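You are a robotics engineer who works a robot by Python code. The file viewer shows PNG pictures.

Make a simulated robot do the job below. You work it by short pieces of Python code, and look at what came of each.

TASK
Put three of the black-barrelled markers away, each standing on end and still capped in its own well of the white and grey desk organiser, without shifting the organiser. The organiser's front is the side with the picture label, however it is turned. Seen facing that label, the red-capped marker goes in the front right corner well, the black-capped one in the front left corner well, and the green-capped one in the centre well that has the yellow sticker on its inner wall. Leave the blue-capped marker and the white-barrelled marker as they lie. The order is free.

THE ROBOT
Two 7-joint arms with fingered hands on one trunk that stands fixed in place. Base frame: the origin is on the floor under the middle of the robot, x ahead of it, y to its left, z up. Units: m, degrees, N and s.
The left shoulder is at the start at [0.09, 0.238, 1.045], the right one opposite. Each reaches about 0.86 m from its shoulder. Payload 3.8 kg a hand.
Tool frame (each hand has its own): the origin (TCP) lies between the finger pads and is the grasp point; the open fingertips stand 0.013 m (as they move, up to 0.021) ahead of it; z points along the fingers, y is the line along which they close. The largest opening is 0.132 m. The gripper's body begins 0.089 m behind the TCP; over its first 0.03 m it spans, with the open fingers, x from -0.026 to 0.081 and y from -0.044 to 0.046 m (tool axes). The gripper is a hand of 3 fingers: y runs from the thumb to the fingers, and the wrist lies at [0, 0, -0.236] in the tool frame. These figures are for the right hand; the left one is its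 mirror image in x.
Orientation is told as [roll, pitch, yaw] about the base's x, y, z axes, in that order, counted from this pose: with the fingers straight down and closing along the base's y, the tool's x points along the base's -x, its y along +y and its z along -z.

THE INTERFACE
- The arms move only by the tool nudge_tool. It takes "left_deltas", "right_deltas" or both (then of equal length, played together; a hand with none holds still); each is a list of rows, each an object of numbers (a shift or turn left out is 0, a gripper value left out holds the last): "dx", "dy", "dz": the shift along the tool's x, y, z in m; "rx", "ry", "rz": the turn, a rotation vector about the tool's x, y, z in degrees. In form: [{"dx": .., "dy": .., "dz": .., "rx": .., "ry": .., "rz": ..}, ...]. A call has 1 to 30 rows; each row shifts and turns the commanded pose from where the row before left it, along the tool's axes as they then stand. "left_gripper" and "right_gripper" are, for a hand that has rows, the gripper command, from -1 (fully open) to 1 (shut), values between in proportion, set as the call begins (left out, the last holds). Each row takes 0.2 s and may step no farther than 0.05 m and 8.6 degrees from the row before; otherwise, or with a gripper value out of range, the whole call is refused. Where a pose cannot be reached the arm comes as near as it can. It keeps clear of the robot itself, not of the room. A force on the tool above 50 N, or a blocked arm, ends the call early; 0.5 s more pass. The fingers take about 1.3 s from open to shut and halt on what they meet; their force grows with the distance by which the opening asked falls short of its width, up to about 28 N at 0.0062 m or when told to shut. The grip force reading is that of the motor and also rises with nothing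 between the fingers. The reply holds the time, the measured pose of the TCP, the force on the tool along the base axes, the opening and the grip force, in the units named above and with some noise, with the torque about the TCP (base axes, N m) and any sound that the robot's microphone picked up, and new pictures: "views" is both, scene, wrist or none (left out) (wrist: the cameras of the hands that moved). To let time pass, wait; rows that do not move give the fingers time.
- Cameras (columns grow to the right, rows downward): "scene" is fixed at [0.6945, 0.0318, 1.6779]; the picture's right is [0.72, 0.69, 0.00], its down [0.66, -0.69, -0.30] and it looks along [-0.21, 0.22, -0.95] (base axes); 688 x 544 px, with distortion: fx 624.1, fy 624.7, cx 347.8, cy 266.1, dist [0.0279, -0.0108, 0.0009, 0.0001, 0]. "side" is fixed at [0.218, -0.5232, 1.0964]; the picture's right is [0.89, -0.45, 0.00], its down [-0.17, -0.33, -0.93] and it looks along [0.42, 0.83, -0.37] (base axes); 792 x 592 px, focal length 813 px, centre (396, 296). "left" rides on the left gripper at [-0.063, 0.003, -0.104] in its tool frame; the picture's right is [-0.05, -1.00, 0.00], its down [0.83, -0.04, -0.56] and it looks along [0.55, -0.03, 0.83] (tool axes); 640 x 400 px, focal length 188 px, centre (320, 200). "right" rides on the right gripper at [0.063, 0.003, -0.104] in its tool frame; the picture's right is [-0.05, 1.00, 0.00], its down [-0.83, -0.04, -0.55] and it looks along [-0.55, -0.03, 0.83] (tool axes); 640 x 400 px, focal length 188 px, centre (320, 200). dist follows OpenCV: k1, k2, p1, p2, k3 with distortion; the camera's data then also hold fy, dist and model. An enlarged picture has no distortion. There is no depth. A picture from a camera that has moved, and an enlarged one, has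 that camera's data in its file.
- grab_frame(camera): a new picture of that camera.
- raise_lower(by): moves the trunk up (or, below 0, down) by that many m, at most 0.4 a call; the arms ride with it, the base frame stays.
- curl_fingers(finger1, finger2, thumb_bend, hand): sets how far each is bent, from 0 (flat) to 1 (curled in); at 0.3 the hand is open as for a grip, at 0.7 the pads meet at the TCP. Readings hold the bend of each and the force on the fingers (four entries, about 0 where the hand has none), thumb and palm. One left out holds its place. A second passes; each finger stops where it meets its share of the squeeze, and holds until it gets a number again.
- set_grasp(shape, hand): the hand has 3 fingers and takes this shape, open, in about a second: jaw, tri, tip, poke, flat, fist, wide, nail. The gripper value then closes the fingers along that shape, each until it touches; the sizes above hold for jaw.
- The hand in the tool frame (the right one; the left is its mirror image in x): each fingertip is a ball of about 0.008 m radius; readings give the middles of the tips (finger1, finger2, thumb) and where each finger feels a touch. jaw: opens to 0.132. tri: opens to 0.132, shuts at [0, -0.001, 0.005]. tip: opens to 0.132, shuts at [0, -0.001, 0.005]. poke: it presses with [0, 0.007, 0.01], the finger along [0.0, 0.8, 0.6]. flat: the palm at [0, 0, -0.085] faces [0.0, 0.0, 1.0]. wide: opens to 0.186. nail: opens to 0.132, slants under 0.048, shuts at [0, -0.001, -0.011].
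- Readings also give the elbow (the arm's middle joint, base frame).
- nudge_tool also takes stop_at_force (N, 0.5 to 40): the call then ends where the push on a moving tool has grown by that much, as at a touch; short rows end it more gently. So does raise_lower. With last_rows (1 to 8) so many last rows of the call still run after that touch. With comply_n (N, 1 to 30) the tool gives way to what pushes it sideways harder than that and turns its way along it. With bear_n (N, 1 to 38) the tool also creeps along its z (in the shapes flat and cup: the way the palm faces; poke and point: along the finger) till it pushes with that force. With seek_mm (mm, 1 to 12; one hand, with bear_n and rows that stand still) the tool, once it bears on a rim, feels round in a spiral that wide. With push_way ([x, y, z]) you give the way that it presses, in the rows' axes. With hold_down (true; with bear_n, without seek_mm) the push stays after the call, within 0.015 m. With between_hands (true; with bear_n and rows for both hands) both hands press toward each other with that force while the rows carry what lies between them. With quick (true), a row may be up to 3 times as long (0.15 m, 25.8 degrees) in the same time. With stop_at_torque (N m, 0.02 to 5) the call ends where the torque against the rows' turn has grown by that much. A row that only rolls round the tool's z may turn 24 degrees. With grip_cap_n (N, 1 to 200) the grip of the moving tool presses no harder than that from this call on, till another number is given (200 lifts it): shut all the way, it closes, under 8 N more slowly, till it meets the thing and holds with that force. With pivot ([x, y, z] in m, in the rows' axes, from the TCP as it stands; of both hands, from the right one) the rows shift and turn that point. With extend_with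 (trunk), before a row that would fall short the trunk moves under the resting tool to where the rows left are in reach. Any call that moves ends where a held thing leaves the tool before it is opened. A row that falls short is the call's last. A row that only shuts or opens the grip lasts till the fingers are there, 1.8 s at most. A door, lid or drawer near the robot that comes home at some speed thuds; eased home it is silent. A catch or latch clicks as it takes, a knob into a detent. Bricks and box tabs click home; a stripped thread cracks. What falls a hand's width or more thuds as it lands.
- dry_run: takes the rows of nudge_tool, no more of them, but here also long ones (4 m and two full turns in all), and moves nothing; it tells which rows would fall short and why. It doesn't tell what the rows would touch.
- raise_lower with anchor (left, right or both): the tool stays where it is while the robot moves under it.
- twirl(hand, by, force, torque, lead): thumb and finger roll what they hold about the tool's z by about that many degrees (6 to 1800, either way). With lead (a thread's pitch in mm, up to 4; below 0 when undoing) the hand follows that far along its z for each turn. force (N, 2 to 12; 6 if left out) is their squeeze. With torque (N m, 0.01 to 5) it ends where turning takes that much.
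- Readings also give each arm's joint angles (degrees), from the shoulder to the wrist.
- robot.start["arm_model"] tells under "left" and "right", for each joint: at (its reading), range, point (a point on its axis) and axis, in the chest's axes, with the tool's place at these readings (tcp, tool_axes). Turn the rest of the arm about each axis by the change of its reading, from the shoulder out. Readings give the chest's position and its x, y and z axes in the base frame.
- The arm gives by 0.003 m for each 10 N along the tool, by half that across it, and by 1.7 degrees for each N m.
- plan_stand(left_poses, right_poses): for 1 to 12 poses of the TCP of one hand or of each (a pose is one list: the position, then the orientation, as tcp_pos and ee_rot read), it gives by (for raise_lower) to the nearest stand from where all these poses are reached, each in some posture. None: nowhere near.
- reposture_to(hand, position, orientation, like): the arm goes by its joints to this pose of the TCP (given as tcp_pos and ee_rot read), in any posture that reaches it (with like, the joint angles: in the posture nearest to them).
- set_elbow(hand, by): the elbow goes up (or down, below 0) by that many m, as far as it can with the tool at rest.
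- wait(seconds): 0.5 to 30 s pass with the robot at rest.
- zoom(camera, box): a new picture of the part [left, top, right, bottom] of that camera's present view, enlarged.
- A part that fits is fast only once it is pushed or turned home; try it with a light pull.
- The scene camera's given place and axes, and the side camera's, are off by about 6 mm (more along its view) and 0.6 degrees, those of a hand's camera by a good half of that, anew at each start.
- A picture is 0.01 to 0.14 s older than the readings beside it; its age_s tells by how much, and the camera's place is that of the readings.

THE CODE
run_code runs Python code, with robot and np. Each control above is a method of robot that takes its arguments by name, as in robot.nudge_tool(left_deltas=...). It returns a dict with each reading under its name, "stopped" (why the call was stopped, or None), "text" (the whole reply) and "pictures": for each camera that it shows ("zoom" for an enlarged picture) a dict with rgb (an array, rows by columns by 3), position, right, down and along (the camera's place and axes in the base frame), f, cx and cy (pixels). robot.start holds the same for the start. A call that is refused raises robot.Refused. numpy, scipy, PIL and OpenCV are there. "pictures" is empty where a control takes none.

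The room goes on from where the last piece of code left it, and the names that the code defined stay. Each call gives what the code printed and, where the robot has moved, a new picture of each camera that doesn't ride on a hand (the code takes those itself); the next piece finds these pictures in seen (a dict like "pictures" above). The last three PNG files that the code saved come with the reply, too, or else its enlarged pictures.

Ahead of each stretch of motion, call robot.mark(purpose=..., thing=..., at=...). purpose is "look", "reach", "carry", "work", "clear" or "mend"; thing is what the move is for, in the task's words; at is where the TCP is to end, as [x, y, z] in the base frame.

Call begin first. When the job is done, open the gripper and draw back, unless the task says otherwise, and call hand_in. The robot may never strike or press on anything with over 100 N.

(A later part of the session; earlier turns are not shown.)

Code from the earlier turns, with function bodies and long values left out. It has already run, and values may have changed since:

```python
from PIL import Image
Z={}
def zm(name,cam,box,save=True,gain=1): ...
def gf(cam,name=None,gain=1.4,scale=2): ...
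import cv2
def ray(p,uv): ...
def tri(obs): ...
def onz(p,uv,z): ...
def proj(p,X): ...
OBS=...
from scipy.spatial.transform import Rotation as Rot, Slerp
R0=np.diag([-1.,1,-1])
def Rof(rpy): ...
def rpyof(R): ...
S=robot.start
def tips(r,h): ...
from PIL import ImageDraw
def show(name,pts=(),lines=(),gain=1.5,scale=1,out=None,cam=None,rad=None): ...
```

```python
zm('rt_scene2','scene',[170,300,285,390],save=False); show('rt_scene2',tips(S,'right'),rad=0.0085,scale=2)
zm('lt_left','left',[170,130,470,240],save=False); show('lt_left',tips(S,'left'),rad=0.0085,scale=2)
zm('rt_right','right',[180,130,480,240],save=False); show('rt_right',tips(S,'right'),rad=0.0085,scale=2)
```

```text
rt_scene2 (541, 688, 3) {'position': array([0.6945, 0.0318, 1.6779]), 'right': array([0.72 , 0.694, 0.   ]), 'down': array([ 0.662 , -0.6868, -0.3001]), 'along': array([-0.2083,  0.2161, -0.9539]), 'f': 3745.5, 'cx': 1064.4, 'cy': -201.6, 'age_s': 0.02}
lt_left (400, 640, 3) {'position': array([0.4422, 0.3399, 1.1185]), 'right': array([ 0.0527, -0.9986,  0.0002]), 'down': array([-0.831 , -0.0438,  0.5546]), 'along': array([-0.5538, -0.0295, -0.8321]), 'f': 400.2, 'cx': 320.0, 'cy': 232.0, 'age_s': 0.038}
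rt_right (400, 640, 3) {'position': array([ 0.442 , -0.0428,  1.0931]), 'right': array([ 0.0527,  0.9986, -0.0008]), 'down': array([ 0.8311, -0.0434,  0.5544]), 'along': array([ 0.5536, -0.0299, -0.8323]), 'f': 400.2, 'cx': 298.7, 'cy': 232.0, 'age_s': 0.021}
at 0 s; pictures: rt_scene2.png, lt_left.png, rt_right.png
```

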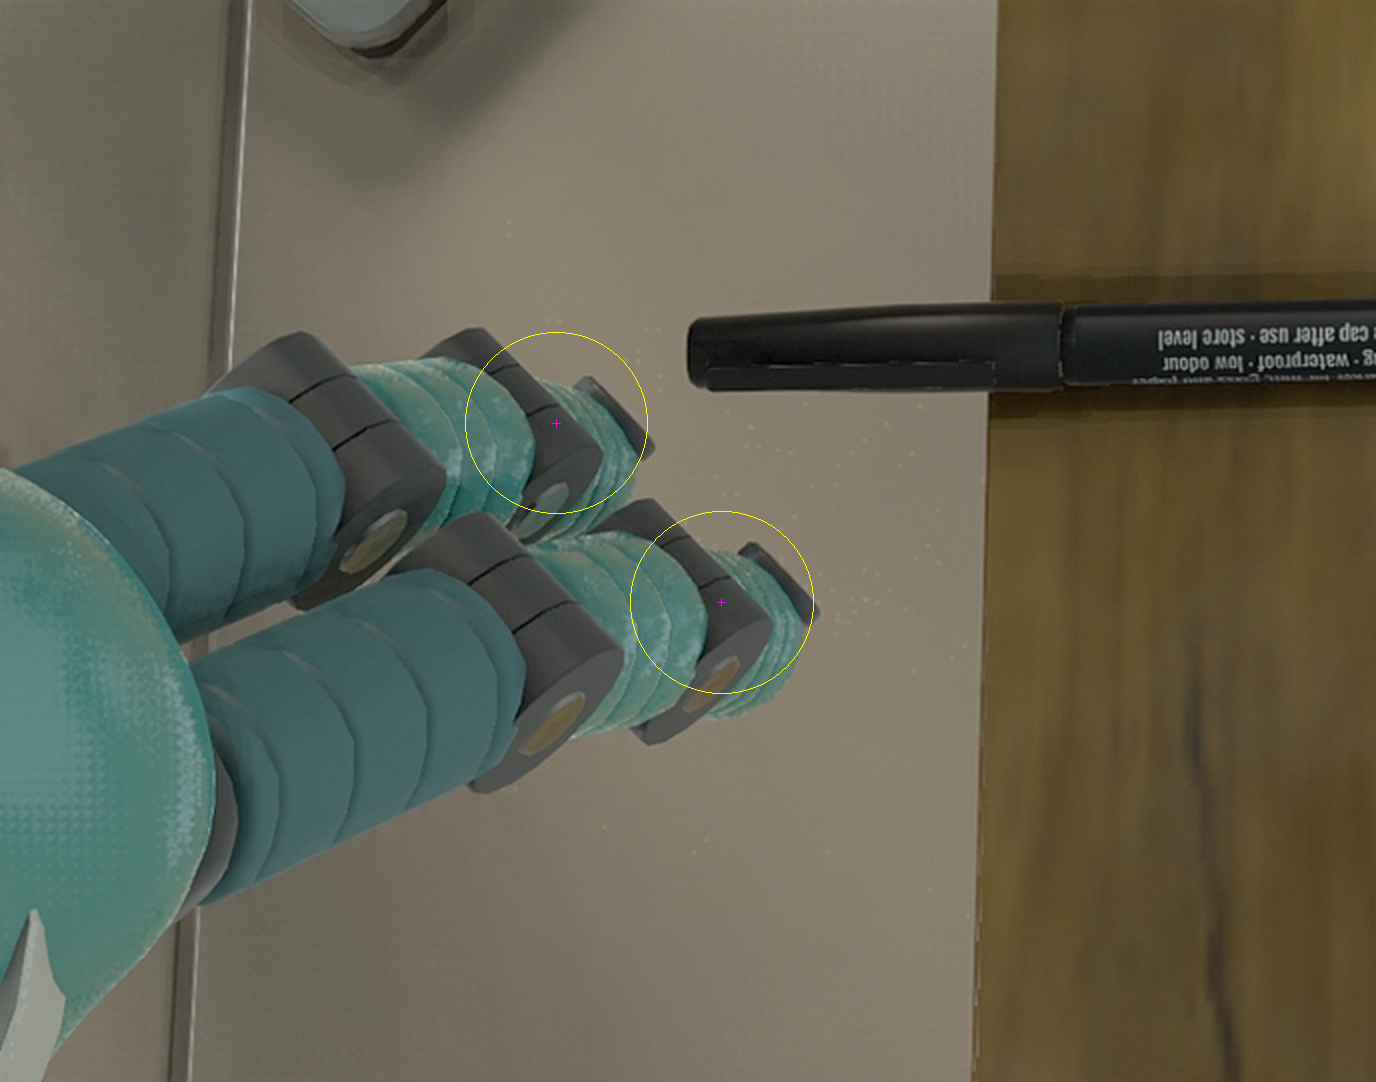

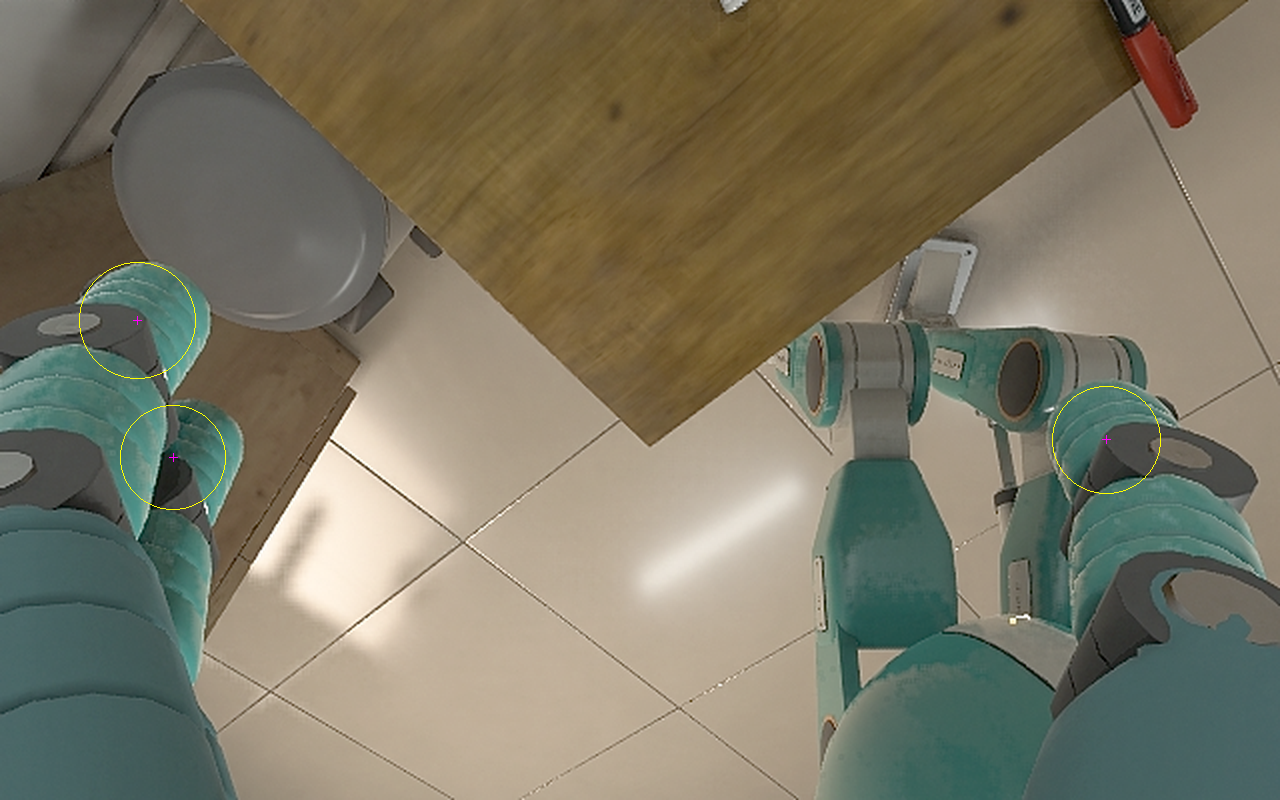

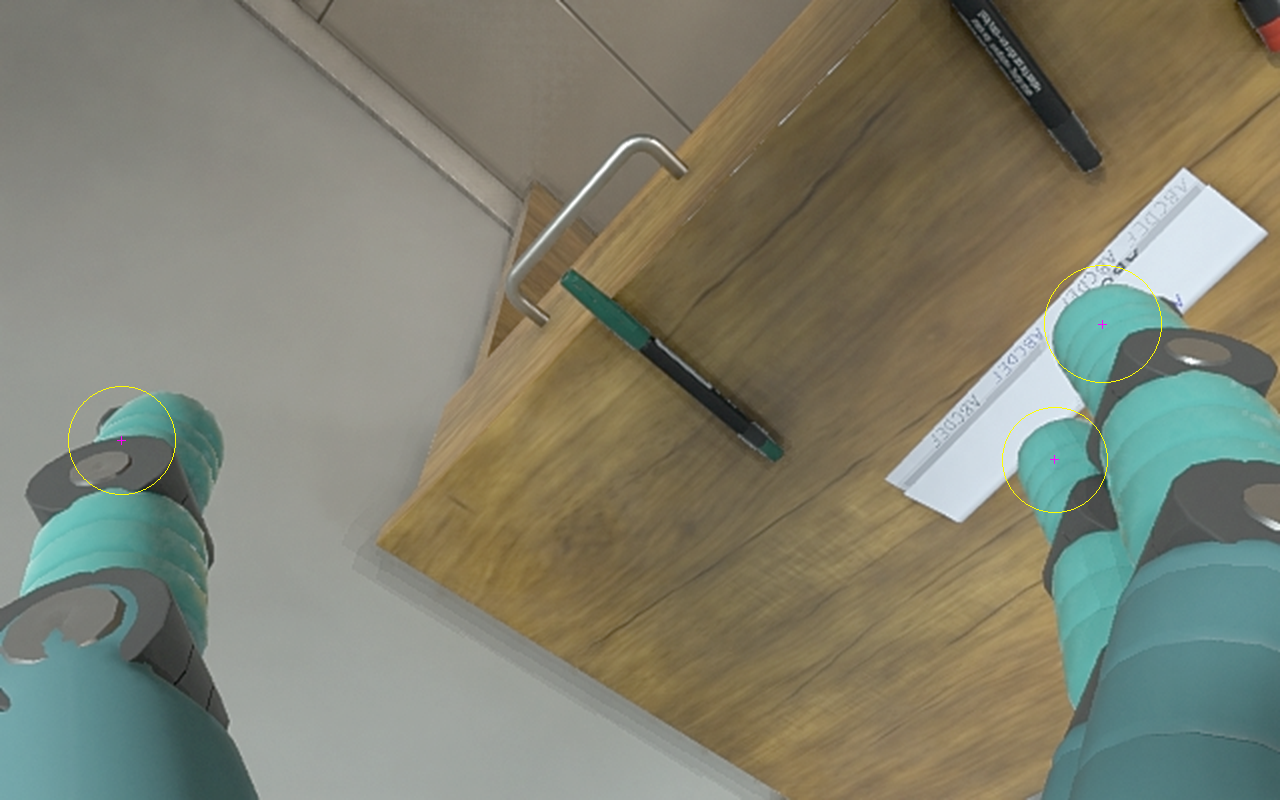

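```python
from scipy.optimize import least_squares
Z['side0']=S['pictures']['side']
CAMOF={'pens_top':'scene','green_top':'scene','org_top':'scene','scene0':'scene','rt_scene':'scene','rt_scene2':'scene','lt_scene':'scene',
 'pens_side':'side','green_side':'side','org_side':'side','rt_side':'side','side0':'side',
 'r_pens':'right','r_org':'right','right0':'right','rt_right':'right','l_pens':'left','left0':'left','lt_left':'left'}
OBS['grn_cap']=[('green_top',(82,284)),('green_side',(337,492)),('rt_right',(567/2,277/2))]
OBS['grn_tail']=[('green_top',(573,273)),('green_side',(471,126)),('rt_right',(777/2,455/2))]
OBS['D_corner1']=[('lt_scene',(107,337)),('lt_left',(651/2,446/2)),('side0',(8,342.5))]
OBS['D_knot']=[('pens_top',(377,40)),('pens_side',(150,228)),('r_pens',(475,123)),('l_pens',(171,292))]
OBS['D_paper1']=[('pens_top',(626,276)),('pens_side',(633,131)),('r_pens',(389,372)),('l_pens',(251,14))]
OBS['D_paper2']=[('scene0',(740/2,861/2)),('green_side',(383,14)),('rt_right',(887/2,479/2))]
tl=tips(S,'left');tr=tips(S,'right')
FIX=[(tl[0],'lt_left',(145/2,319/2)),(tl[1],'lt_left',(182/2,455/2)),(tl[2],'lt_left',(1112/2,438/2)),
     (tr[0],'rt_right',(1120/2,341/2)),(tr[1],'rt_right',(1075/2,470/2)),(tr[2],'rt_right',(158/2,448/2)),
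     (tr[0],'rt_scene2',(552/2,455/2)),(tr[1],'rt_scene2',(718/2,630/2)),(tl[2],'lt_scene',(301,380)),(tr[2],'rt_side',(366,363))]
CAMS=['scene','side','left','right']
def corr(p,c6):
    # c6: shift and turn in the camera's own axes
    A=np.c_[p['right'],p['down'],p['along']]
    q=dict(p); q['position']=p['position']+A@c6[:3]
    B=A@Rot.from_rotvec(c6[3:]).as_matrix()
    q['right'],q['down'],q['along']=B.T
    return q
def rres(p,uv,X):
    o,d=ray(p,uv); e=X-o; e=e-d*(e@d); return e
def bundle(verbose=True):
    global CC,PTS,DZ
    keys=list(OBS)
    x0=np.r_[np.zeros(24),np.concatenate([tri(OBS[k])[0] for k in keys]),0.747]
    def f(x):
        C={c:x[6*i:6*i+6] for i,c in enumerate(CAMS)}; r=[]
        for c in CAMS:
            s=1 if c in('scene','side') else .55
            r+=list(C[c][:3]/(np.array([.004,.004,.007])*s))+list(C[c][3:]/(np.radians(.45)*s))
        for j,k in enumerate(keys):
            X=x[24+3*j:27+3*j]
            for n,uv in OBS[k]:
                sg=0.0012 if n in('scene0','side0','rt_right','right0') else 0.0006
                r+=list(rres(corr(Z[n],C[CAMOF[n]]),uv,X)/sg)
            if k.startswith('D_'): r.append((X[2]-x[-1])/0.0005)
            if k.endswith('_tail'): r.append((X[2]-x[-1]-0.0052)/0.0005)
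            if k.endswith('_cap'): r.append((X[2]-x[-1]-0.0062)/0.0007)
        for X,n,uv in FIX: r+=list(rres(corr(Z[n],C[CAMOF[n]]),uv,X)/0.0009)
        return np.array(r)
    s=least_squares(f,x0,x_scale=0.01,loss='soft_l1')
    x=s.x; CC={c:x[6*i:6*i+6] for i,c in enumerate(CAMS)}; PTS={k:x[24+3*j:27+3*j] for j,k in enumerate(keys)}; DZ=x[-1]
    if verbose:
        for c in CAMS: print(c,CC[c][:3]*1000,np.degrees(CC[c][3:]))
        for k in keys: print(k,PTS[k],[round(1000*np.linalg.norm(rres(CZ(n),uv,PTS[k])),1) for n,uv in OBS[k]])
        print('fix',[round(1000*np.linalg.norm(rres(CZ(n),uv,X)),1) for X,n,uv in FIX]); print('desk',DZ)
def CZ(n): return corr(Z[n],CC[CAMOF[n]])
bundle()
```

```text
scene [ 1.1467 -0.7415 -8.8108] [0.2458 0.0915 0.201 ]
side [ 8.4166 -2.1718  2.8462] [ 0.0993 -0.1871  0.1497]
left [-1.1002  0.3084 -1.0473] [ 0.0456  0.0312 -0.2668]
right [-3.3719 -1.4076 -2.538 ] [ 0.013  -0.3721 -0.0795]
red_cap [0.3882 0.1072 0.7552] [np.float64(0.2), np.float64(0.3), np.float64(0.3), np.float64(0.3)]
red_tail [0.4886 0.2074 0.754 ] [np.float64(0.7), np.float64(0.3), np.float64(0.8), np.float64(0.2)]
blk_cap [0.4291 0.0486 0.7549] [np.float64(0.5), np.float64(0.1), np.float64(0.4), np.float64(0.3)]
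blk_tail [0.5295 0.1492 0.7538] [np.float64(0.1), np.float64(0.0), np.float64(0.4), np.float64(0.4)]
grn_cap [ 0.5646 -0.0694  0.7552] [np.float64(0.2), np.float64(0.1), np.float64(0.8)]
grn_tail [0.6652 0.0309 0.7539] [np.float64(0.2), np.float64(0.1), np.float64(0.8)]
o1 [0.6461 0.3488 0.8302] [np.float64(0.1), np.float64(0.0), np.float64(0.1)]
o2 [0.6895 0.4006 0.8306] [np.float64(0.0), np.float64(0.2), np.float64(0.2)]
o3 [0.667  0.3333 0.8301] [np.float64(0.1), np.float64(0.3), np.float64(0.4)]
o4 [0.7085 0.3827 0.8298] [np.float64(0.1), np.float64(0.1), np.float64(0.2)]
o5 [0.7145 0.2914 0.8306] [np.float64(0.0), np.float64(0.0)]
o6 [0.7582 0.344  0.8302] [np.float64(0.1), np.float64(0.2), np.float64(0.1)]
D_corner1 [0.2078 0.3224 0.7487] [np.float64(0.3), np.float64(0.4), np.float64(0.7)]
D_knot [0.4226 0.1906 0.7488] [np.float64(0.1), np.float64(0.2), np.float64(0.3), np.float64(0.2)]
D_paper1 [0.5342 0.1894 0.749 ] [np.float64(0.2), np.float64(0.2), np.float64(0.3), np.float64(0.7)]
D_paper2 [0.6865 0.0895 0.7488] [np.float64(0.3), np.float64(0.2), np.float64(0.6)]
fix [np.float64(0.6), np.float64(0.2), np.float64(0.6), np.float64(0.6), np.float64(0.2), np.float64(0.2), np.float64(0.5), np.float64(0.6), np.float64(1.4), np.float64(0.9)]
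desk 0.7487978904313695
at 0 s; pictures: none, as the robot has not moved
```

```python
oR=np.array([np.cos(np.radians(50.1)),np.sin(np.radians(50.1)),0]); oF=np.array([oR[1],-oR[0],0]); UP=np.array([0,0,1.])
oC=(PTS['o1']+PTS['o2']+PTS['o5']+PTS['o6'])/4; oC[2]=DZ
def toO(X): d=np.array(X)-oC; return np.array([d@oR,d@oF,d[2]])
def frO(r,f,h): return oC+r*oR+f*oF+h*UP
print(oC)
for k in ['o1','o2','o3','o4','o5','o6']: print(k,toO(PTS[k]))
c=CZ('org_top')
def onplane(c,uv,P,n):
    o,d=ray(c,uv); return o+d*((P-o)@n)/(d@n)
for nm,uv in dict(left_out=(122,270),left_in=(134,270),right_in=(566,230),right_out=(580,230),front_in_L=(220,420),front_out_L=(220,433),front_in_R=(530,383),front_out_R=(530,397),back_in=(330,115),back_out=(330,101)).items():
    print(nm,toO(onz(c,uv,0.8315)))
print('left div at long div',toO(onplane(c,(210,260),frO(-0.035,0,0),oR)))
print('mid low div',toO(onplane(c,(443,330),frO(0.033,0,0),oR)))
print('right div',toO(onplane(c,(521,228),frO(0.066,0,0),oR)))
print('floor corners', [toO(onz(c,uv,DZ+0.003)) for uv in [(385,254),(186,298),(170,203),(371,180),(408,368)]])
print('floor on wall', toO(onplane(c,(385,254),frO(0.033,0,0),oR)),toO(onplane(c,(186,298),frO(-0.035,0,0),oR)))
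print('wall', toO(onz(c,(620,250),DZ)))
zm('org_top2','scene',[445,252,562,352],save=False); CAMOF['org_top2']='scene'
show('org_top2',gain=2.4,scale=2)
s0=CZ('scene0')
for nm,uv in dict(edge1=(258,127),edge2=(248,540),back1=(546,185),back2=(592,540)).items():
    X=onz(s0,uv,DZ);print(nm,X,(X[0]+X[1])/2**.5)
print('plant',tri([(s0,(524,125)),(CZ('side0'),(270,180))]), onz(CZ('side0'),(270,232),DZ))
```

```text
[0.7021 0.3462 0.7488]
o1 [-0.0339 -0.0446  0.0814]
o2 [ 0.0337 -0.0446  0.0818]
o3 [-0.0324 -0.0187  0.0813]
o4 [ 0.0321 -0.0185  0.081 ]
o5 [-0.0341  0.0447  0.0818]
o6 [0.0343 0.0445 0.0814]
left_out [-0.0699 -0.0034  0.0827]
left_in [-0.0663 -0.003   0.0827]
right_in [ 0.0648 -0.0009  0.0827]
right_out [ 0.069  -0.0004  0.0827]
front_in_L [-0.0486  0.0448  0.0827]
front_out_L [-0.0493  0.0486  0.0827]
front_in_R [0.0444 0.044  0.0827]
front_out_R [0.0436 0.0481 0.0827]
back_in [ 0.001  -0.0444  0.0827]
back_out [ 0.0018 -0.0488  0.0827]
left div at long div [-0.035  -0.0117  0.0482]
mid low div [0.033  0.0182 0.0475]
right div [ 0.066  -0.0128  0.0408]
floor corners [array([ 0.033, -0.018,  0.003]), array([-0.0343, -0.0106,  0.003 ]), array([-0.0341, -0.0429,  0.003 ]), array([ 0.0332, -0.0433,  0.003 ]), array([0.0332, 0.0204, 0.003 ])]
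floor on wall [ 0.033 -0.018  0.003] [-0.035  -0.0099  0.0061]
wall [ 0.111  -0.0114  0.    ]
org_top2 (541, 688, 3) {'position': array([0.6945, 0.0318, 1.6779]), 'right': array([0.72 , 0.694, 0.   ]), 'down': array([ 0.662 , -0.6868, -0.3001]), 'along': array([-0.2083,  0.2161, -0.9539]), 'f': 3387.8, 'cx': -499.0, 'cy': 76.3, 'age_s': 0.02}
edge1 [0.209  0.3214 0.7488] 0.37505253245729475
edge2 [ 0.6638 -0.1325  0.7488] 0.3756768697781542
back1 [0.6284 0.5737 0.7488] 0.8499838599167037
back2 [1.0046 0.1949 0.7488] 0.8481926454822829
plant (array([0.5593, 0.5763, 0.827 ]), [14.5, 14.5]) [0.5632 0.5593 0.7488]
at 0 s; pictures: org_top2.png
```

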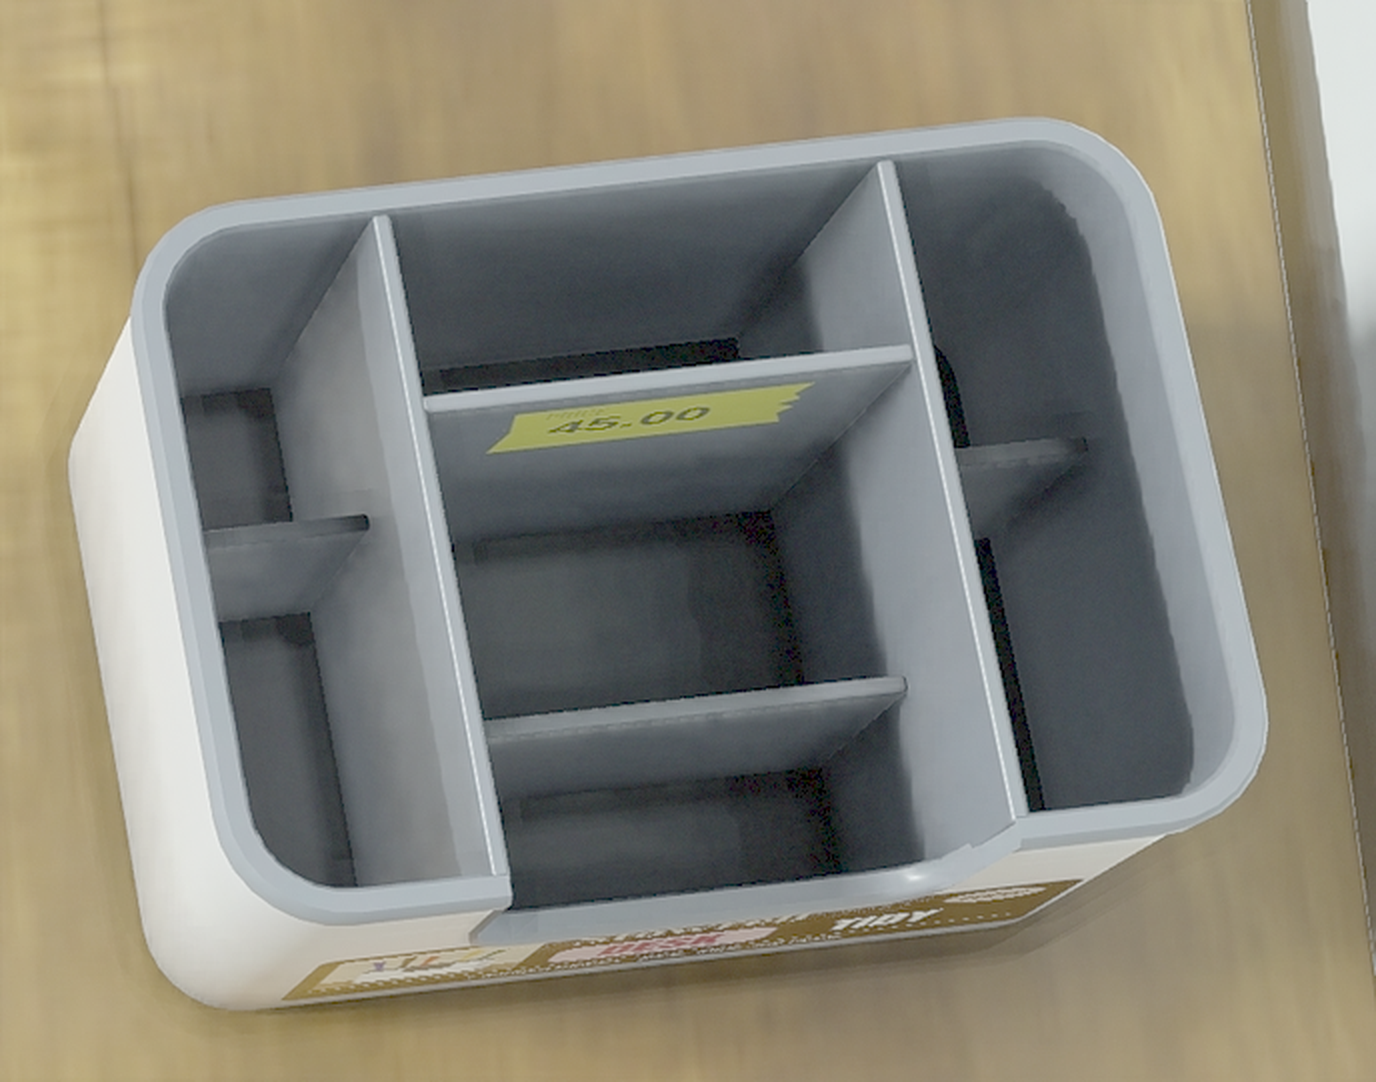

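```python
LAST=dict(S)
def pose(h,r=None):
    r=r or LAST; return np.array(r[h+'_tcp_pos']),Rof(r[h+'_ee_rot'])
def rows_of(P0,R0_,poses):
    rows=[];P,R=P0,R0_
    for P1,R1 in poses:
        d=R.T@(P1-P); w=Rot.from_matrix(R.T@R1).as_rotvec(degrees=True)
        rows.append(dict(dx=float(d[0]),dy=float(d[1]),dz=float(d[2]),rx=float(w[0]),ry=float(w[1]),rz=float(w[2]))); P,R=P1,R1
    return rows
def plist(P,R): return [float(x) for x in np.r_[P,rpyof(R)]]
def Rz(a): return Rot.from_euler('z',a,degrees=True).as_matrix()
def Rpick(yaw): return Rof([0,0,yaw])
def Rplace(az,lean_vec):
    # left hand level, fingers along azimuth az, camera up; then tipped so that the marker's top leans by lean_vec (degrees, horizontal)
    R=Rof([0,-90,az]); lv=np.array(lean_vec,float)
    return Rot.from_rotvec(np.cross(UP,lv),degrees=True).as_matrix()@R
MK={}
for k in['red','blk','grn']:
    t,c_=PTS[k+'_tail'],PTS[k+'_cap']; u=t-c_; L=np.linalg.norm(u); u[2]=0; u/=np.linalg.norm(u)
    MK[k]=dict(tail=t,u=u,yaw=np.degrees(np.arctan2(u[1],u[0])),L=L); print(k,MK[k])
GT=0.028
def gp(k,h): 
    p=MK[k]['tail']-GT*MK[k]['u']; p=p.copy(); p[2]=DZ+h; return p
picks=[plist(gp(k,0.002),Rpick(MK[k]['yaw'])) for k in MK]
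dg=(oR+oF)/2**.5
places=[plist(frO(r,f,h),Rplace(10,6*dg)) for r,f in[(0.055,0.034),(0.025,-0.01),(-0.043,0.036)] for h in (0.117,0.22)]
print(robot.plan_stand(left_poses=picks+places)['text'])
P,R=pose('left')
seq=[(gp('red',.06),Rpick(45)),(gp('red',.002),Rpick(45)),(gp('red',.06),Rpick(45)),(frO(.055,.034,.22),Rplace(10,6*dg)),(frO(.055,.034,.117),Rplace(10,6*dg)),(frO(0,-.02,.2),Rplace(10,6*dg)),(gp('grn',.06),Rpick(45)),(gp('grn',.002),Rpick(45)),(gp('grn',.06),Rpick(45)),(frO(.025,-.01,.22),Rplace(10,6*dg)),(frO(.025,-.01,.117),Rplace(10,6*dg))]
r=robot.dry_run(left_deltas=rows_of(P,R,seq)); print(r['text']); print([k for k in r])
sd=CZ('side0')
for uv in[(783,468),(745,265)]:
    X=onz(sd,uv,DZ);print(X,(X[1]-X[0])/2**.5)
```

```text
red {'tail': array([0.4886, 0.2074, 0.754 ]), 'u': array([0.7075, 0.7067, 0.    ]), 'yaw': np.float64(44.965554918040525), 'L': np.float64(0.14184433578977662)}
blk {'tail': array([0.5295, 0.1492, 0.7538]), 'u': array([0.7068, 0.7075, 0.    ]), 'yaw': np.float64(45.02837904878792), 'L': np.float64(0.14218464893992566)}
grn {'tail': array([0.6652, 0.0309, 0.7539]), 'u': array([0.708 , 0.7062, 0.    ]), 'yaw': np.float64(44.9239357363332), 'L': np.float64(0.14208502841281806)}
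by: -0.1
left hand would fall short: row 4, 5, 6, 7, 10, 11 (row 4: joint 5 at its end (1 is at the shoulder); short by 0.044 m and 12.0 degrees; another posture of the arm reaches the last pose; with extend_with the robot looks for a place from which the rows are in reach)
left fingertips at the last pose, as now bent (base frame): [[0.704, 0.445, 0.879], [0.702, 0.444, 0.855], [0.728, 0.298, 0.865]]
['stopped', 'text', 'left hand would fall short', 'left fingertips at the last pose, as now bent (base frame)', 'pictures']
[ 0.7183 -0.188   0.7488] -0.6408227658126491
[1.0556 0.1492 0.7488] -0.6409198040629359
at 0 s; pictures: scene, side
```

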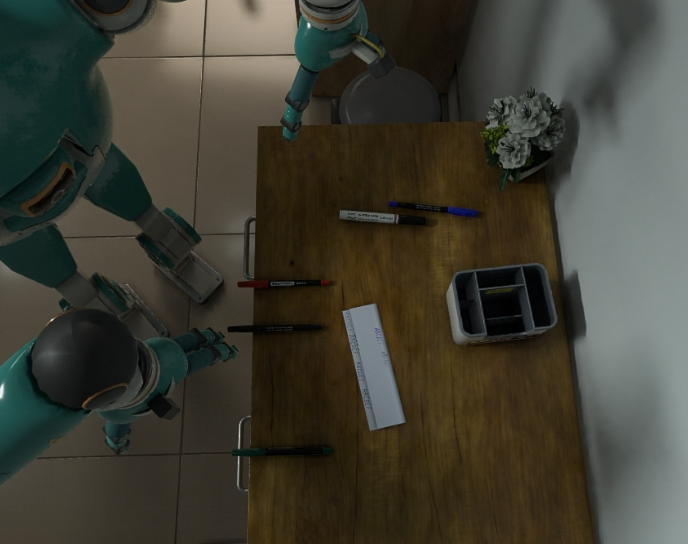

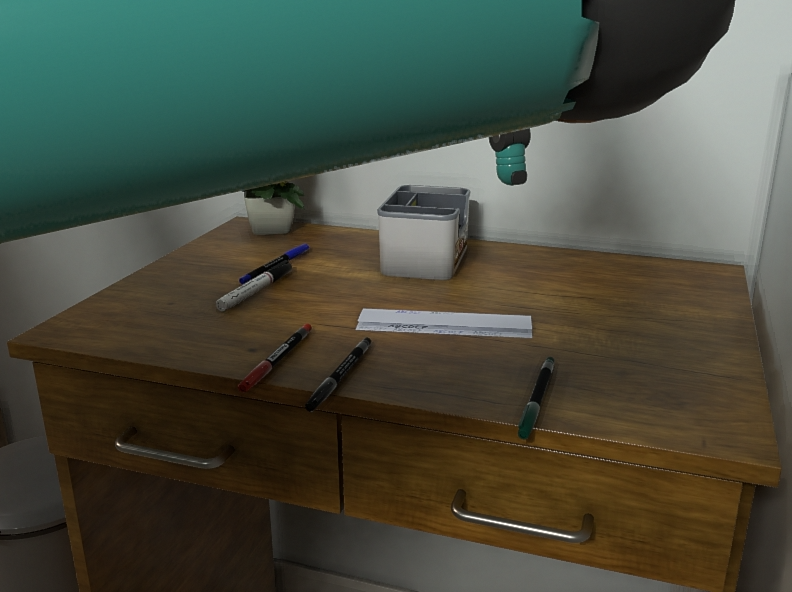

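```python
AM=S['arm_model']
def chest(r=None):
    r=r or LAST; return np.array(r['chest position']),np.array(r['chest axes']).T
def fk(h,q,ch=None,full=False):
    m=AM[h]; cp,cR=ch or chest()
    Rm=np.eye(3);t=np.zeros(3);pts=[]
    for i in range(7):
        a=np.array(m['axis'][i]);a=a/np.linalg.norm(a);p=np.array(m['point'][i])
        pts.append(cp+cR@(Rm@p+t))
        Ri=Rot.from_rotvec(a*np.radians(q[i]-m['at'][i])).as_matrix()
        t=t+Rm@(p-Ri@p); Rm=Rm@Ri
    P=cp+cR@(Rm@np.array(m['tcp'])+t); Rr=cR@Rm@np.array(m['tool_axes']).T
    return (P,Rr,pts) if full else (P,Rr)
print(fk('left',S['left_joint angles'],full=True))
def ik(h,P,R,q0,w=0.0005,ch=None,lim=True):
    rg=np.array(AM[h]['range'],float); q0=np.array(q0,float)
    if not lim: rg[4]=[-360,360]; rg[6]=[-360,360]
    def f(q):
        p,r=fk(h,q,ch); return np.r_[(p-P)*100,Rot.from_matrix(r@R.T).as_rotvec()*20,(q-q0)*w]
    s=least_squares(f,np.clip(q0,rg[:,0]+.01,rg[:,1]-.01),bounds=(rg[:,0],rg[:,1]))
    return s.x,np.linalg.norm(s.fun[:6])
q=np.array(S['left_joint angles'])
for k in MK:
    qq,e=ik('left',gp(k,.002),Rpick(45),q); print(k,qq.round(0),round(e,3),fk('left',qq,full=True)[2][3])
qp,_=ik('left',gp('red',.05),Rpick(45),q)
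for az in[-45,-30,-15,0,15,30,50]:
    for hh in (0.22,0.117):
        qq,e=ik('left',frO(.055,.034,hh),Rplace(az,6*dg),qp,lim=False); print(az,hh,qq.round(0),round(e,3),fk('left',qq,full=True)[2][3],fk('left',qq,full=True)[2][5])
```

```text
(array([0.3773, 0.3364, 1.015 ]), array([[-1.    , -0.0012, -0.0015],
       [-0.0011,  1.    , -0.0002],
       [ 0.0015, -0.0002, -1.    ]]), [array([0.0625, 0.1734, 1.0397]), array([0.0886, 0.2371, 1.0449]), array([0.1154, 0.3287, 1.0602]), array([0.2003, 0.5332, 1.1128]), array([0.2692, 0.484 , 1.1654]), array([0.3777, 0.3364, 1.2514]), array([0.3776, 0.3364, 1.1964])])
red [  75.   58.  -42.  114. -107.  102.   19.] 0.0 [0.3159 0.4392 0.9342]
blk [  84.   48.  -47.  101. -110.  102.   19.] 0.0 [0.3563 0.3802 0.9324]
grn [ 107.   20.  -58.   42. -110.   91.   -3.] 0.0 [0.4068 0.1914 0.9914]
-45 0.22 [  93.   75.  -73.   48. -168.  -51.   -6.] 0.0 [0.3083 0.475  1.0348] [0.5972 0.5338 0.9847]
-45 0.117 [  86.   64.  -74.   33. -162.  -58.  -16.] 0.001 [0.328  0.4438 0.9759] [0.5971 0.5338 0.8817]
-30 0.22 [  63.   49.   12.   71.  -90.   47. -134.] 0.0 [0.2854 0.4357 0.8808] [0.5598 0.4849 0.9891]
-30 0.117 [  73.   73.  -56.   64. -157.  -25.  -28.] 0.0 [0.2749 0.4929 0.9765] [0.5598 0.4849 0.886 ]
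-15 0.22 [  69.   79.  -38.   87. -155.    9.  -30.] 0.0 [0.2502 0.5142 1.0013] [0.5363 0.4279 0.992 ]
-15 0.117 [  57.   66.  -28.   80. -163.    3.  -37.] 0.0 [0.2456 0.4915 0.9186] [0.5363 0.4279 0.889 ]
0 0.22 [  71.   77.  -40.   95. -177.   34.  -10.] 0.0 [0.2632 0.505  0.9946] [0.5283 0.3667 0.9934]
0 0.117 [  63.   68.  -40.   88. -198.   30.    4.] 0.0 [0.2593 0.4896 0.9343] [0.5283 0.3668 0.8904]
15 0.22 [  84.   74.  -55.   97. -181.   57.   -2.] 0.0 [0.2963 0.483  1.0108] [0.5364 0.3056 0.9932]
15 0.117 [  79.   68.  -63.   90. -195.   55.   13.] 0.0 [0.3004 0.4705 0.9712] [0.5364 0.3056 0.8902]
30 0.22 [  95.   67.  -67.   92. -180.   77.    2.] 0.0 [0.3364 0.4448 1.022 ] [0.5599 0.2485 0.9912]
30 0.117 [  89.   61.  -74.   85. -188.   75.   14.] 0.0 [0.3409 0.4298 0.9811] [0.5599 0.2485 0.8882]
50 0.22 [ 107.   54.  -81.   75. -173.   94.    7.] 0.0 [0.3847 0.3718 1.0403] [0.6124 0.1856 0.9863]
50 0.117 [ 100.   48.  -86.   67. -176.   91.   17.] 0.0 [0.3877 0.351  0.9911] [0.6124 0.1856 0.8833]
at 0 s; pictures: none, as the robot has not moved
```

```python
def dry(seq,h='left',start=None):
    P,R=start or pose(h)
    r=robot.dry_run(**{h+'_deltas':rows_of(P,R,seq)})
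    return r['text'].split('\n')[0]
def hv(az): return np.array([np.cos(np.radians(az)),np.sin(np.radians(az)),0])
for az in[-25,-18,-10,0]:
  for pit in (6,12):
    Rp=Rplace(az,pit*hv(az))
    seq=[(gp('red',.06),Rpick(45)),(gp('red',.002),Rpick(45)),(gp('red',.06),Rpick(45)),(frO(.055,.034,.22),Rp),(frO(.055,.034,.117),Rp)]
    print(az,pit,dry(seq)[:230], '|',robot.plan_stand(left_poses=[plist(*s) for s in seq[-2:]])['text'])
zm('plant_top','scene',[460,70,600,200],gain=1.5); CAMOF['plant_top']='scene'
zm('plant_side','side',[210,150,342,249],gain=1.5); CAMOF['plant_side']='side'
```

```text
-25 6 every row is in reach | by: -0.1
-25 12 every row is in reach | by: -0.1
-18 6 every row is in reach | by: -0.1
-18 12 every row is in reach | by: -0.1
-10 6 every row is in reach | by: 0.0
-10 12 every row is in reach | by: 0.0
0 6 every row is in reach | by: 0.0
0 12 every row is in reach | by: 0.0
plant_top (541, 688, 3) {'position': array([0.6945, 0.0318, 1.6779]), 'right': array([0.72 , 0.694, 0.   ]), 'down': array([ 0.662 , -0.6868, -0.3001]), 'along': array([-0.2083,  0.2161, -0.9539]), 'f': 2607.4, 'cx': -414.3, 'cy': 816.3, 'age_s': 0.02}
plant_side (592, 792, 3) {'position': array([ 0.218 , -0.5232,  1.0964]), 'right': array([ 0.8941, -0.4479,  0.    ]), 'down': array([-0.1673, -0.3339, -0.9277]), 'along': array([ 0.4155,  0.8294, -0.3734]), 'f': 4863.1, 'cx': 1113.6, 'cy': 873.1, 'age_s': 0.036}
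at 0 s; pictures: scene, side, plant_top.png, plant_side.png
```

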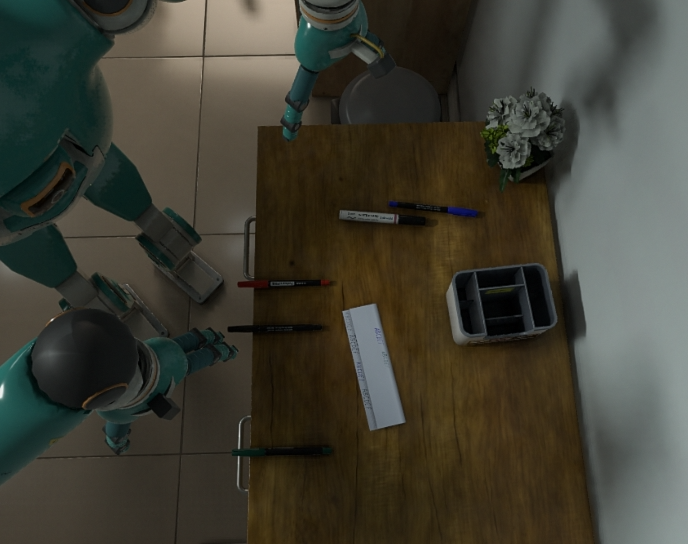

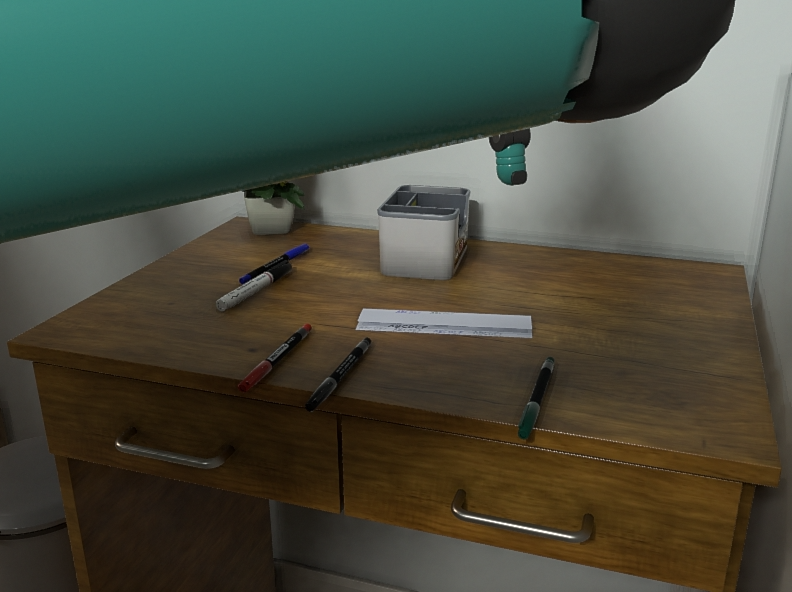

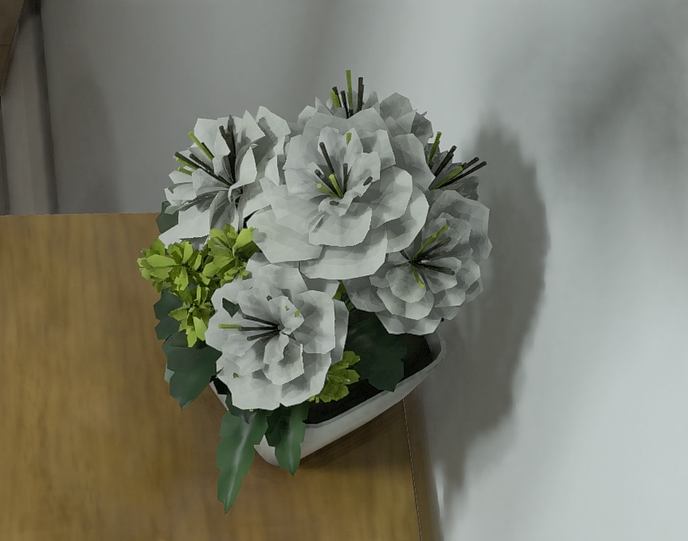

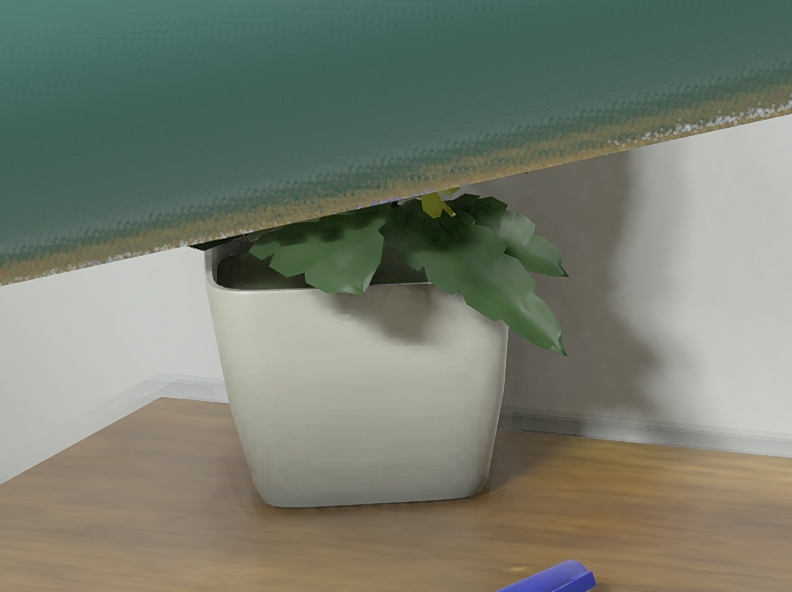

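```python
print('leaf',tri([(CZ('plant_top'),(226,512)),(CZ('plant_side'),(566,355))]))
for hh in(.1,.14): print([onz(CZ('plant_top'),uv,DZ+hh) for uv in[(235,405),(182,405),(140,265)]])
def ikz(h,P,R,q0,ez):
    rg=np.array(AM[h]['range'],float); q0=np.array(q0,float); rg[4]=[-360,360]; rg[6]=[-360,360]
    def f(q):
        p,r,pts=fk(h,q,full=True); return np.r_[(p-P)*100,Rot.from_matrix(r@R.T).as_rotvec()*20,(pts[3][2]-ez)*20]
    s=least_squares(f,np.clip(q0,rg[:,0]+.01,rg[:,1]-.01),bounds=(rg[:,0],rg[:,1]))
    return s.x,np.linalg.norm(s.fun)
for nm,(r_,f_) in dict(red=(.055,.034),grn=(.025,-.01),blk=(-.043,.036)).items():
  for az in[-20,-12,-5]:
    for pit in(6,12):
        out=[]
        for ez in(1.0,.95,.9,.86,.82):
            qq,e=ikz('left',frO(r_,f_,.117),Rplace(az,pit*hv(az)),[57,66,-28,80,-163,10,-37],ez)
            el=fk('left',qq,full=True)[2][3]
            out.append(f"z{ez}: j5 {qq[4]:.0f} j6 {qq[5]:.0f} j7 {qq[6]:.0f} v{(el[1]-el[0])/2**.5:.2f}")
        print(nm,az,pit,' | '.join(out))
```

```text
leaf (array([0.5908, 0.4872, 0.797 ]), [0.2, 0.2])
[array([0.5726, 0.4951, 0.8488]), array([0.559 , 0.4821, 0.8488]), array([0.5122, 0.5147, 0.8488])]
[array([0.5786, 0.4729, 0.8888]), array([0.5656, 0.4605, 0.8888]), array([0.521 , 0.4916, 0.8888])]
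red -20 6 z1.0: j5 -101 j6 -16 j7 -81 v0.16 | z0.95: j5 -148 j6 -6 j7 -46 v0.17 | z0.9: j5 -247 j6 -11 j7 39 v0.17 | z0.86: j5 -268 j6 -21 j7 47 v0.15 | z0.82: j5 -103 j6 36 j7 -136 v0.10
red -20 12 z1.0: j5 -120 j6 -5 j7 -63 v0.17 | z0.95: j5 -75 j6 8 j7 -121 v0.17 | z0.9: j5 -93 j6 20 j7 -116 v0.16 | z0.86: j5 -103 j6 31 j7 -120 v0.14 | z0.82: j5 -116 j6 46 j7 -129 v0.08
red -12 6 z1.0: j5 -234 j6 19 j7 53 v0.16 | z0.95: j5 -216 j6 11 j7 23 v0.17 | z0.9: j5 -159 j6 9 j7 -47 v0.17 | z0.86: j5 -131 j6 15 j7 -87 v0.16 | z0.82: j5 -124 j6 26 j7 -109 v0.12
red -12 12 z1.0: j5 -202 j6 13 j7 21 v0.17 | z0.95: j5 -161 j6 12 j7 -33 v0.17 | z0.9: j5 -136 j6 18 j7 -71 v0.17 | z0.86: j5 -130 j6 26 j7 -90 v0.15 | z0.82: j5 -130 j6 37 j7 -107 v0.11
red -5 6 z1.0: j5 -214 j6 28 j7 35 v0.16 | z0.95: j5 -204 j6 23 j7 12 v0.17 | z0.9: j5 -186 j6 20 j7 -19 v0.17 | z0.86: j5 -168 j6 20 j7 -49 v0.15 | z0.82: j5 -152 j6 25 j7 -79 v0.13
red -5 12 z1.0: j5 -192 j6 24 j7 12 v0.16 | z0.95: j5 -177 j6 23 j7 -15 v0.17 | z0.9: j5 -163 j6 25 j7 -43 v0.16 | z0.86: j5 -154 j6 29 j7 -64 v0.15 | z0.82: j5 -149 j6 35 j7 -86 v0.11
grn -20 6 z1.0: j5 -87 j6 -15 j7 -97 v0.22 | z0.95: j5 -105 j6 -4 j7 -90 v0.23 | z0.9: j5 -264 j6 -8 j7 59 v0.22 | z0.86: j5 -94 j6 18 j7 -121 v0.21 | z0.82: j5 -102 j6 29 j7 -125 v0.18
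grn -20 12 z1.0: j5 -249 j6 4 j7 64 v0.22 | z0.95: j5 -105 j6 7 j7 -90 v0.23 | z0.9: j5 -103 j6 18 j7 -103 v0.22 | z0.86: j5 -106 j6 28 j7 -110 v0.20 | z0.82: j5 -112 j6 39 j7 -117 v0.16
grn -12 6 z1.0: j5 -228 j6 22 j7 44 v0.22 | z0.95: j5 -210 j6 15 j7 17 v0.22 | z0.9: j5 -172 j6 12 j7 -32 v0.22 | z0.86: j5 -144 j6 16 j7 -70 v0.21 | z0.82: j5 -131 j6 24 j7 -94 v0.18
grn -12 12 z1.0: j5 -199 j6 16 j7 15 v0.22 | z0.95: j5 -169 j6 16 j7 -25 v0.23 | z0.9: j5 -146 j6 20 j7 -59 v0.22 | z0.86: j5 -136 j6 26 j7 -78 v0.20 | z0.82: j5 -132 j6 35 j7 -94 v0.17
grn -5 6 z1.0: j5 -212 j6 32 j7 30 v0.21 | z0.95: j5 -203 j6 27 j7 10 v0.22 | z0.9: j5 -189 j6 24 j7 -15 v0.22 | z0.86: j5 -174 j6 23 j7 -40 v0.21 | z0.82: j5 -159 j6 26 j7 -66 v0.18
grn -5 12 z1.0: j5 -193 j6 28 j7 11 v0.21 | z0.95: j5 -180 j6 27 j7 -12 v0.22 | z0.9: j5 -167 j6 28 j7 -37 v0.21 | z0.86: j5 -158 j6 31 j7 -55 v0.20 | z0.82: j5 -152 j6 36 j7 -74 v0.17
blk -20 6 z1.0: j5 -228 j6 23 j7 42 v0.19 | z0.95: j5 -210 j6 15 j7 15 v0.20 | z0.9: j5 -174 j6 13 j7 -31 v0.20 | z0.86: j5 -146 j6 16 j7 -67 v0.19 | z0.82: j5 -132 j6 24 j7 -92 v0.17
blk -20 12 z1.0: j5 -199 j6 17 j7 14 v0.20 | z0.95: j5 -171 j6 16 j7 -24 v0.20 | z0.9: j5 -147 j6 20 j7 -57 v0.20 | z0.86: j5 -137 j6 26 j7 -76 v0.19 | z0.82: j5 -132 j6 35 j7 -92 v0.16
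blk -12 6 z1.0: j5 -212 j6 35 j7 28 v0.18 | z0.95: j5 -203 j6 29 j7 9 v0.20 | z0.9: j5 -190 j6 26 j7 -14 v0.20 | z0.86: j5 -177 j6 25 j7 -36 v0.19 | z0.82: j5 -163 j6 27 j7 -60 v0.17
blk -12 12 z1.0: j5 -193 j6 31 j7 10 v0.19 | z0.95: j5 -182 j6 29 j7 -11 v0.20 | z0.9: j5 -170 j6 30 j7 -33 v0.19 | z0.86: j5 -161 j6 33 j7 -51 v0.18 | z0.82: j5 -154 j6 37 j7 -69 v0.16
blk -5 6 z1.0: j5 -205 j6 46 j7 23 v0.17 | z0.95: j5 -201 j6 41 j7 8 v0.18 | z0.9: j5 -195 j6 38 j7 -9 v0.18 | z0.86: j5 -189 j6 36 j7 -24 v0.18 | z0.82: j5 -181 j6 35 j7 -43 v0.16
blk -5 12 z1.0: j5 -191 j6 43 j7 10 v0.17 | z0.95: j5 -185 j6 41 j7 -6 v0.18 | z0.9: j5 -180 j6 41 j7 -23 v0.18 | z0.86: j5 -175 j6 41 j7 -38 v0.17 | z0.82: j5 -170 j6 43 j7 -54 v0.15
at 0 s; pictures: none, as the robot has not moved
```

```python
for nm,(r_,f_) in dict(red=(.055,.034),grn=(.025,-.01),blk=(-.043,.036)).items():
  for az in[35,45,55]:
    for pit in(6,):
        out=[]
        for ez in(1.0,1.04,1.08,1.12):
            qq,e=ikz('left',frO(r_,f_,.117),Rplace(az,pit*hv(az)),[100,48,-86,67,-176,91,17],ez)
            out.append(f"z{ez}: e{e:.1f} "+' '.join(f'{x:.0f}' for x in qq))
        print(nm,az,pit,' | '.join(out))
        Rp=Rplace(az,pit*hv(az))
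        seq=[(gp(nm,.06),Rpick(45)),(gp(nm,.002),Rpick(45)),(gp(nm,.06),Rpick(45)),(frO(r_,f_,.21),Rp),(frO(r_,f_,.117),Rp)]
        print('    ',dry(seq)[:200])
```

```text
red 35 6 z1.0: e0.0 96 59 -83 82 -182 80 20 | z1.04: e0.0 107 59 -101 82 -174 79 30 | z1.08: e0.0 119 55 -121 82 -165 77 41 | z1.12: e0.0 130 46 -144 82 -154 72 55
     every row is in reach
red 45 6 z1.0: e0.0 100 52 -86 74 -176 87 21 | z1.04: e0.0 110 51 -105 74 -165 86 31 | z1.08: e0.0 121 47 -126 73 -152 81 42 | z1.12: e0.2 130 38 -147 73 -138 74 53
     every row is in reach
red 55 6 z1.0: e0.0 104 44 -90 61 -169 92 22 | z1.04: e0.0 114 42 -112 61 -152 89 32 | z1.08: e0.0 125 35 -140 61 -131 80 44 | z1.12: e0.6 127 32 -147 62 -125 76 46
     every row is in reach
grn 35 6 z1.0: e0.0 92 66 -80 97 -184 87 20 | z1.04: e0.0 104 66 -98 97 -178 87 30 | z1.08: e0.0 116 63 -116 97 -171 86 40 | z1.12: e0.0 128 56 -135 96 -162 83 52
     every row is in reach
grn 45 6 z1.0: e0.0 96 59 -84 90 -178 96 22 | z1.04: e0.0 107 59 -100 90 -169 95 31 | z1.08: e0.0 118 56 -118 89 -159 92 41 | z1.12: e0.0 129 48 -138 89 -148 86 53
     every row is in reach
grn 55 6 z1.0: e0.0 100 53 -86 80 -172 103 23 | z1.04: e0.0 110 52 -103 80 -160 100 33 | z1.08: e0.0 120 48 -122 80 -147 95 43 | z1.12: e0.0 131 38 -145 79 -130 85 54
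     every row is in reach
blk 35 6 z1.0: e0.0 98 56 -86 97 -181 98 22 | z1.04: e0.0 108 56 -101 97 -173 97 31 | z1.08: e0.0 119 52 -117 97 -164 95 41 | z1.12: e0.0 129 46 -133 96 -154 91 52
     every row is in reach
blk 45 6 z1.0: e0.0 101 49 -88 89 -175 105 24 | z1.04: e0.0 111 49 -103 89 -164 103 33 | z1.08: e0.0 121 45 -118 88 -152 99 43 | z1.12: e0.0 131 38 -136 88 -139 92 54
     every row is in reach
blk 55 6 z1.0: e0.0 104 43 -90 78 -168 110 25 | z1.04: e0.0 114 41 -105 77 -154 107 35 | z1.08: e0.0 123 37 -123 77 -139 101 44 | z1.12: e0.0 134 26 -146 77 -119 88 55
     every row is in reach
at 0 s; pictures: scene, side
```

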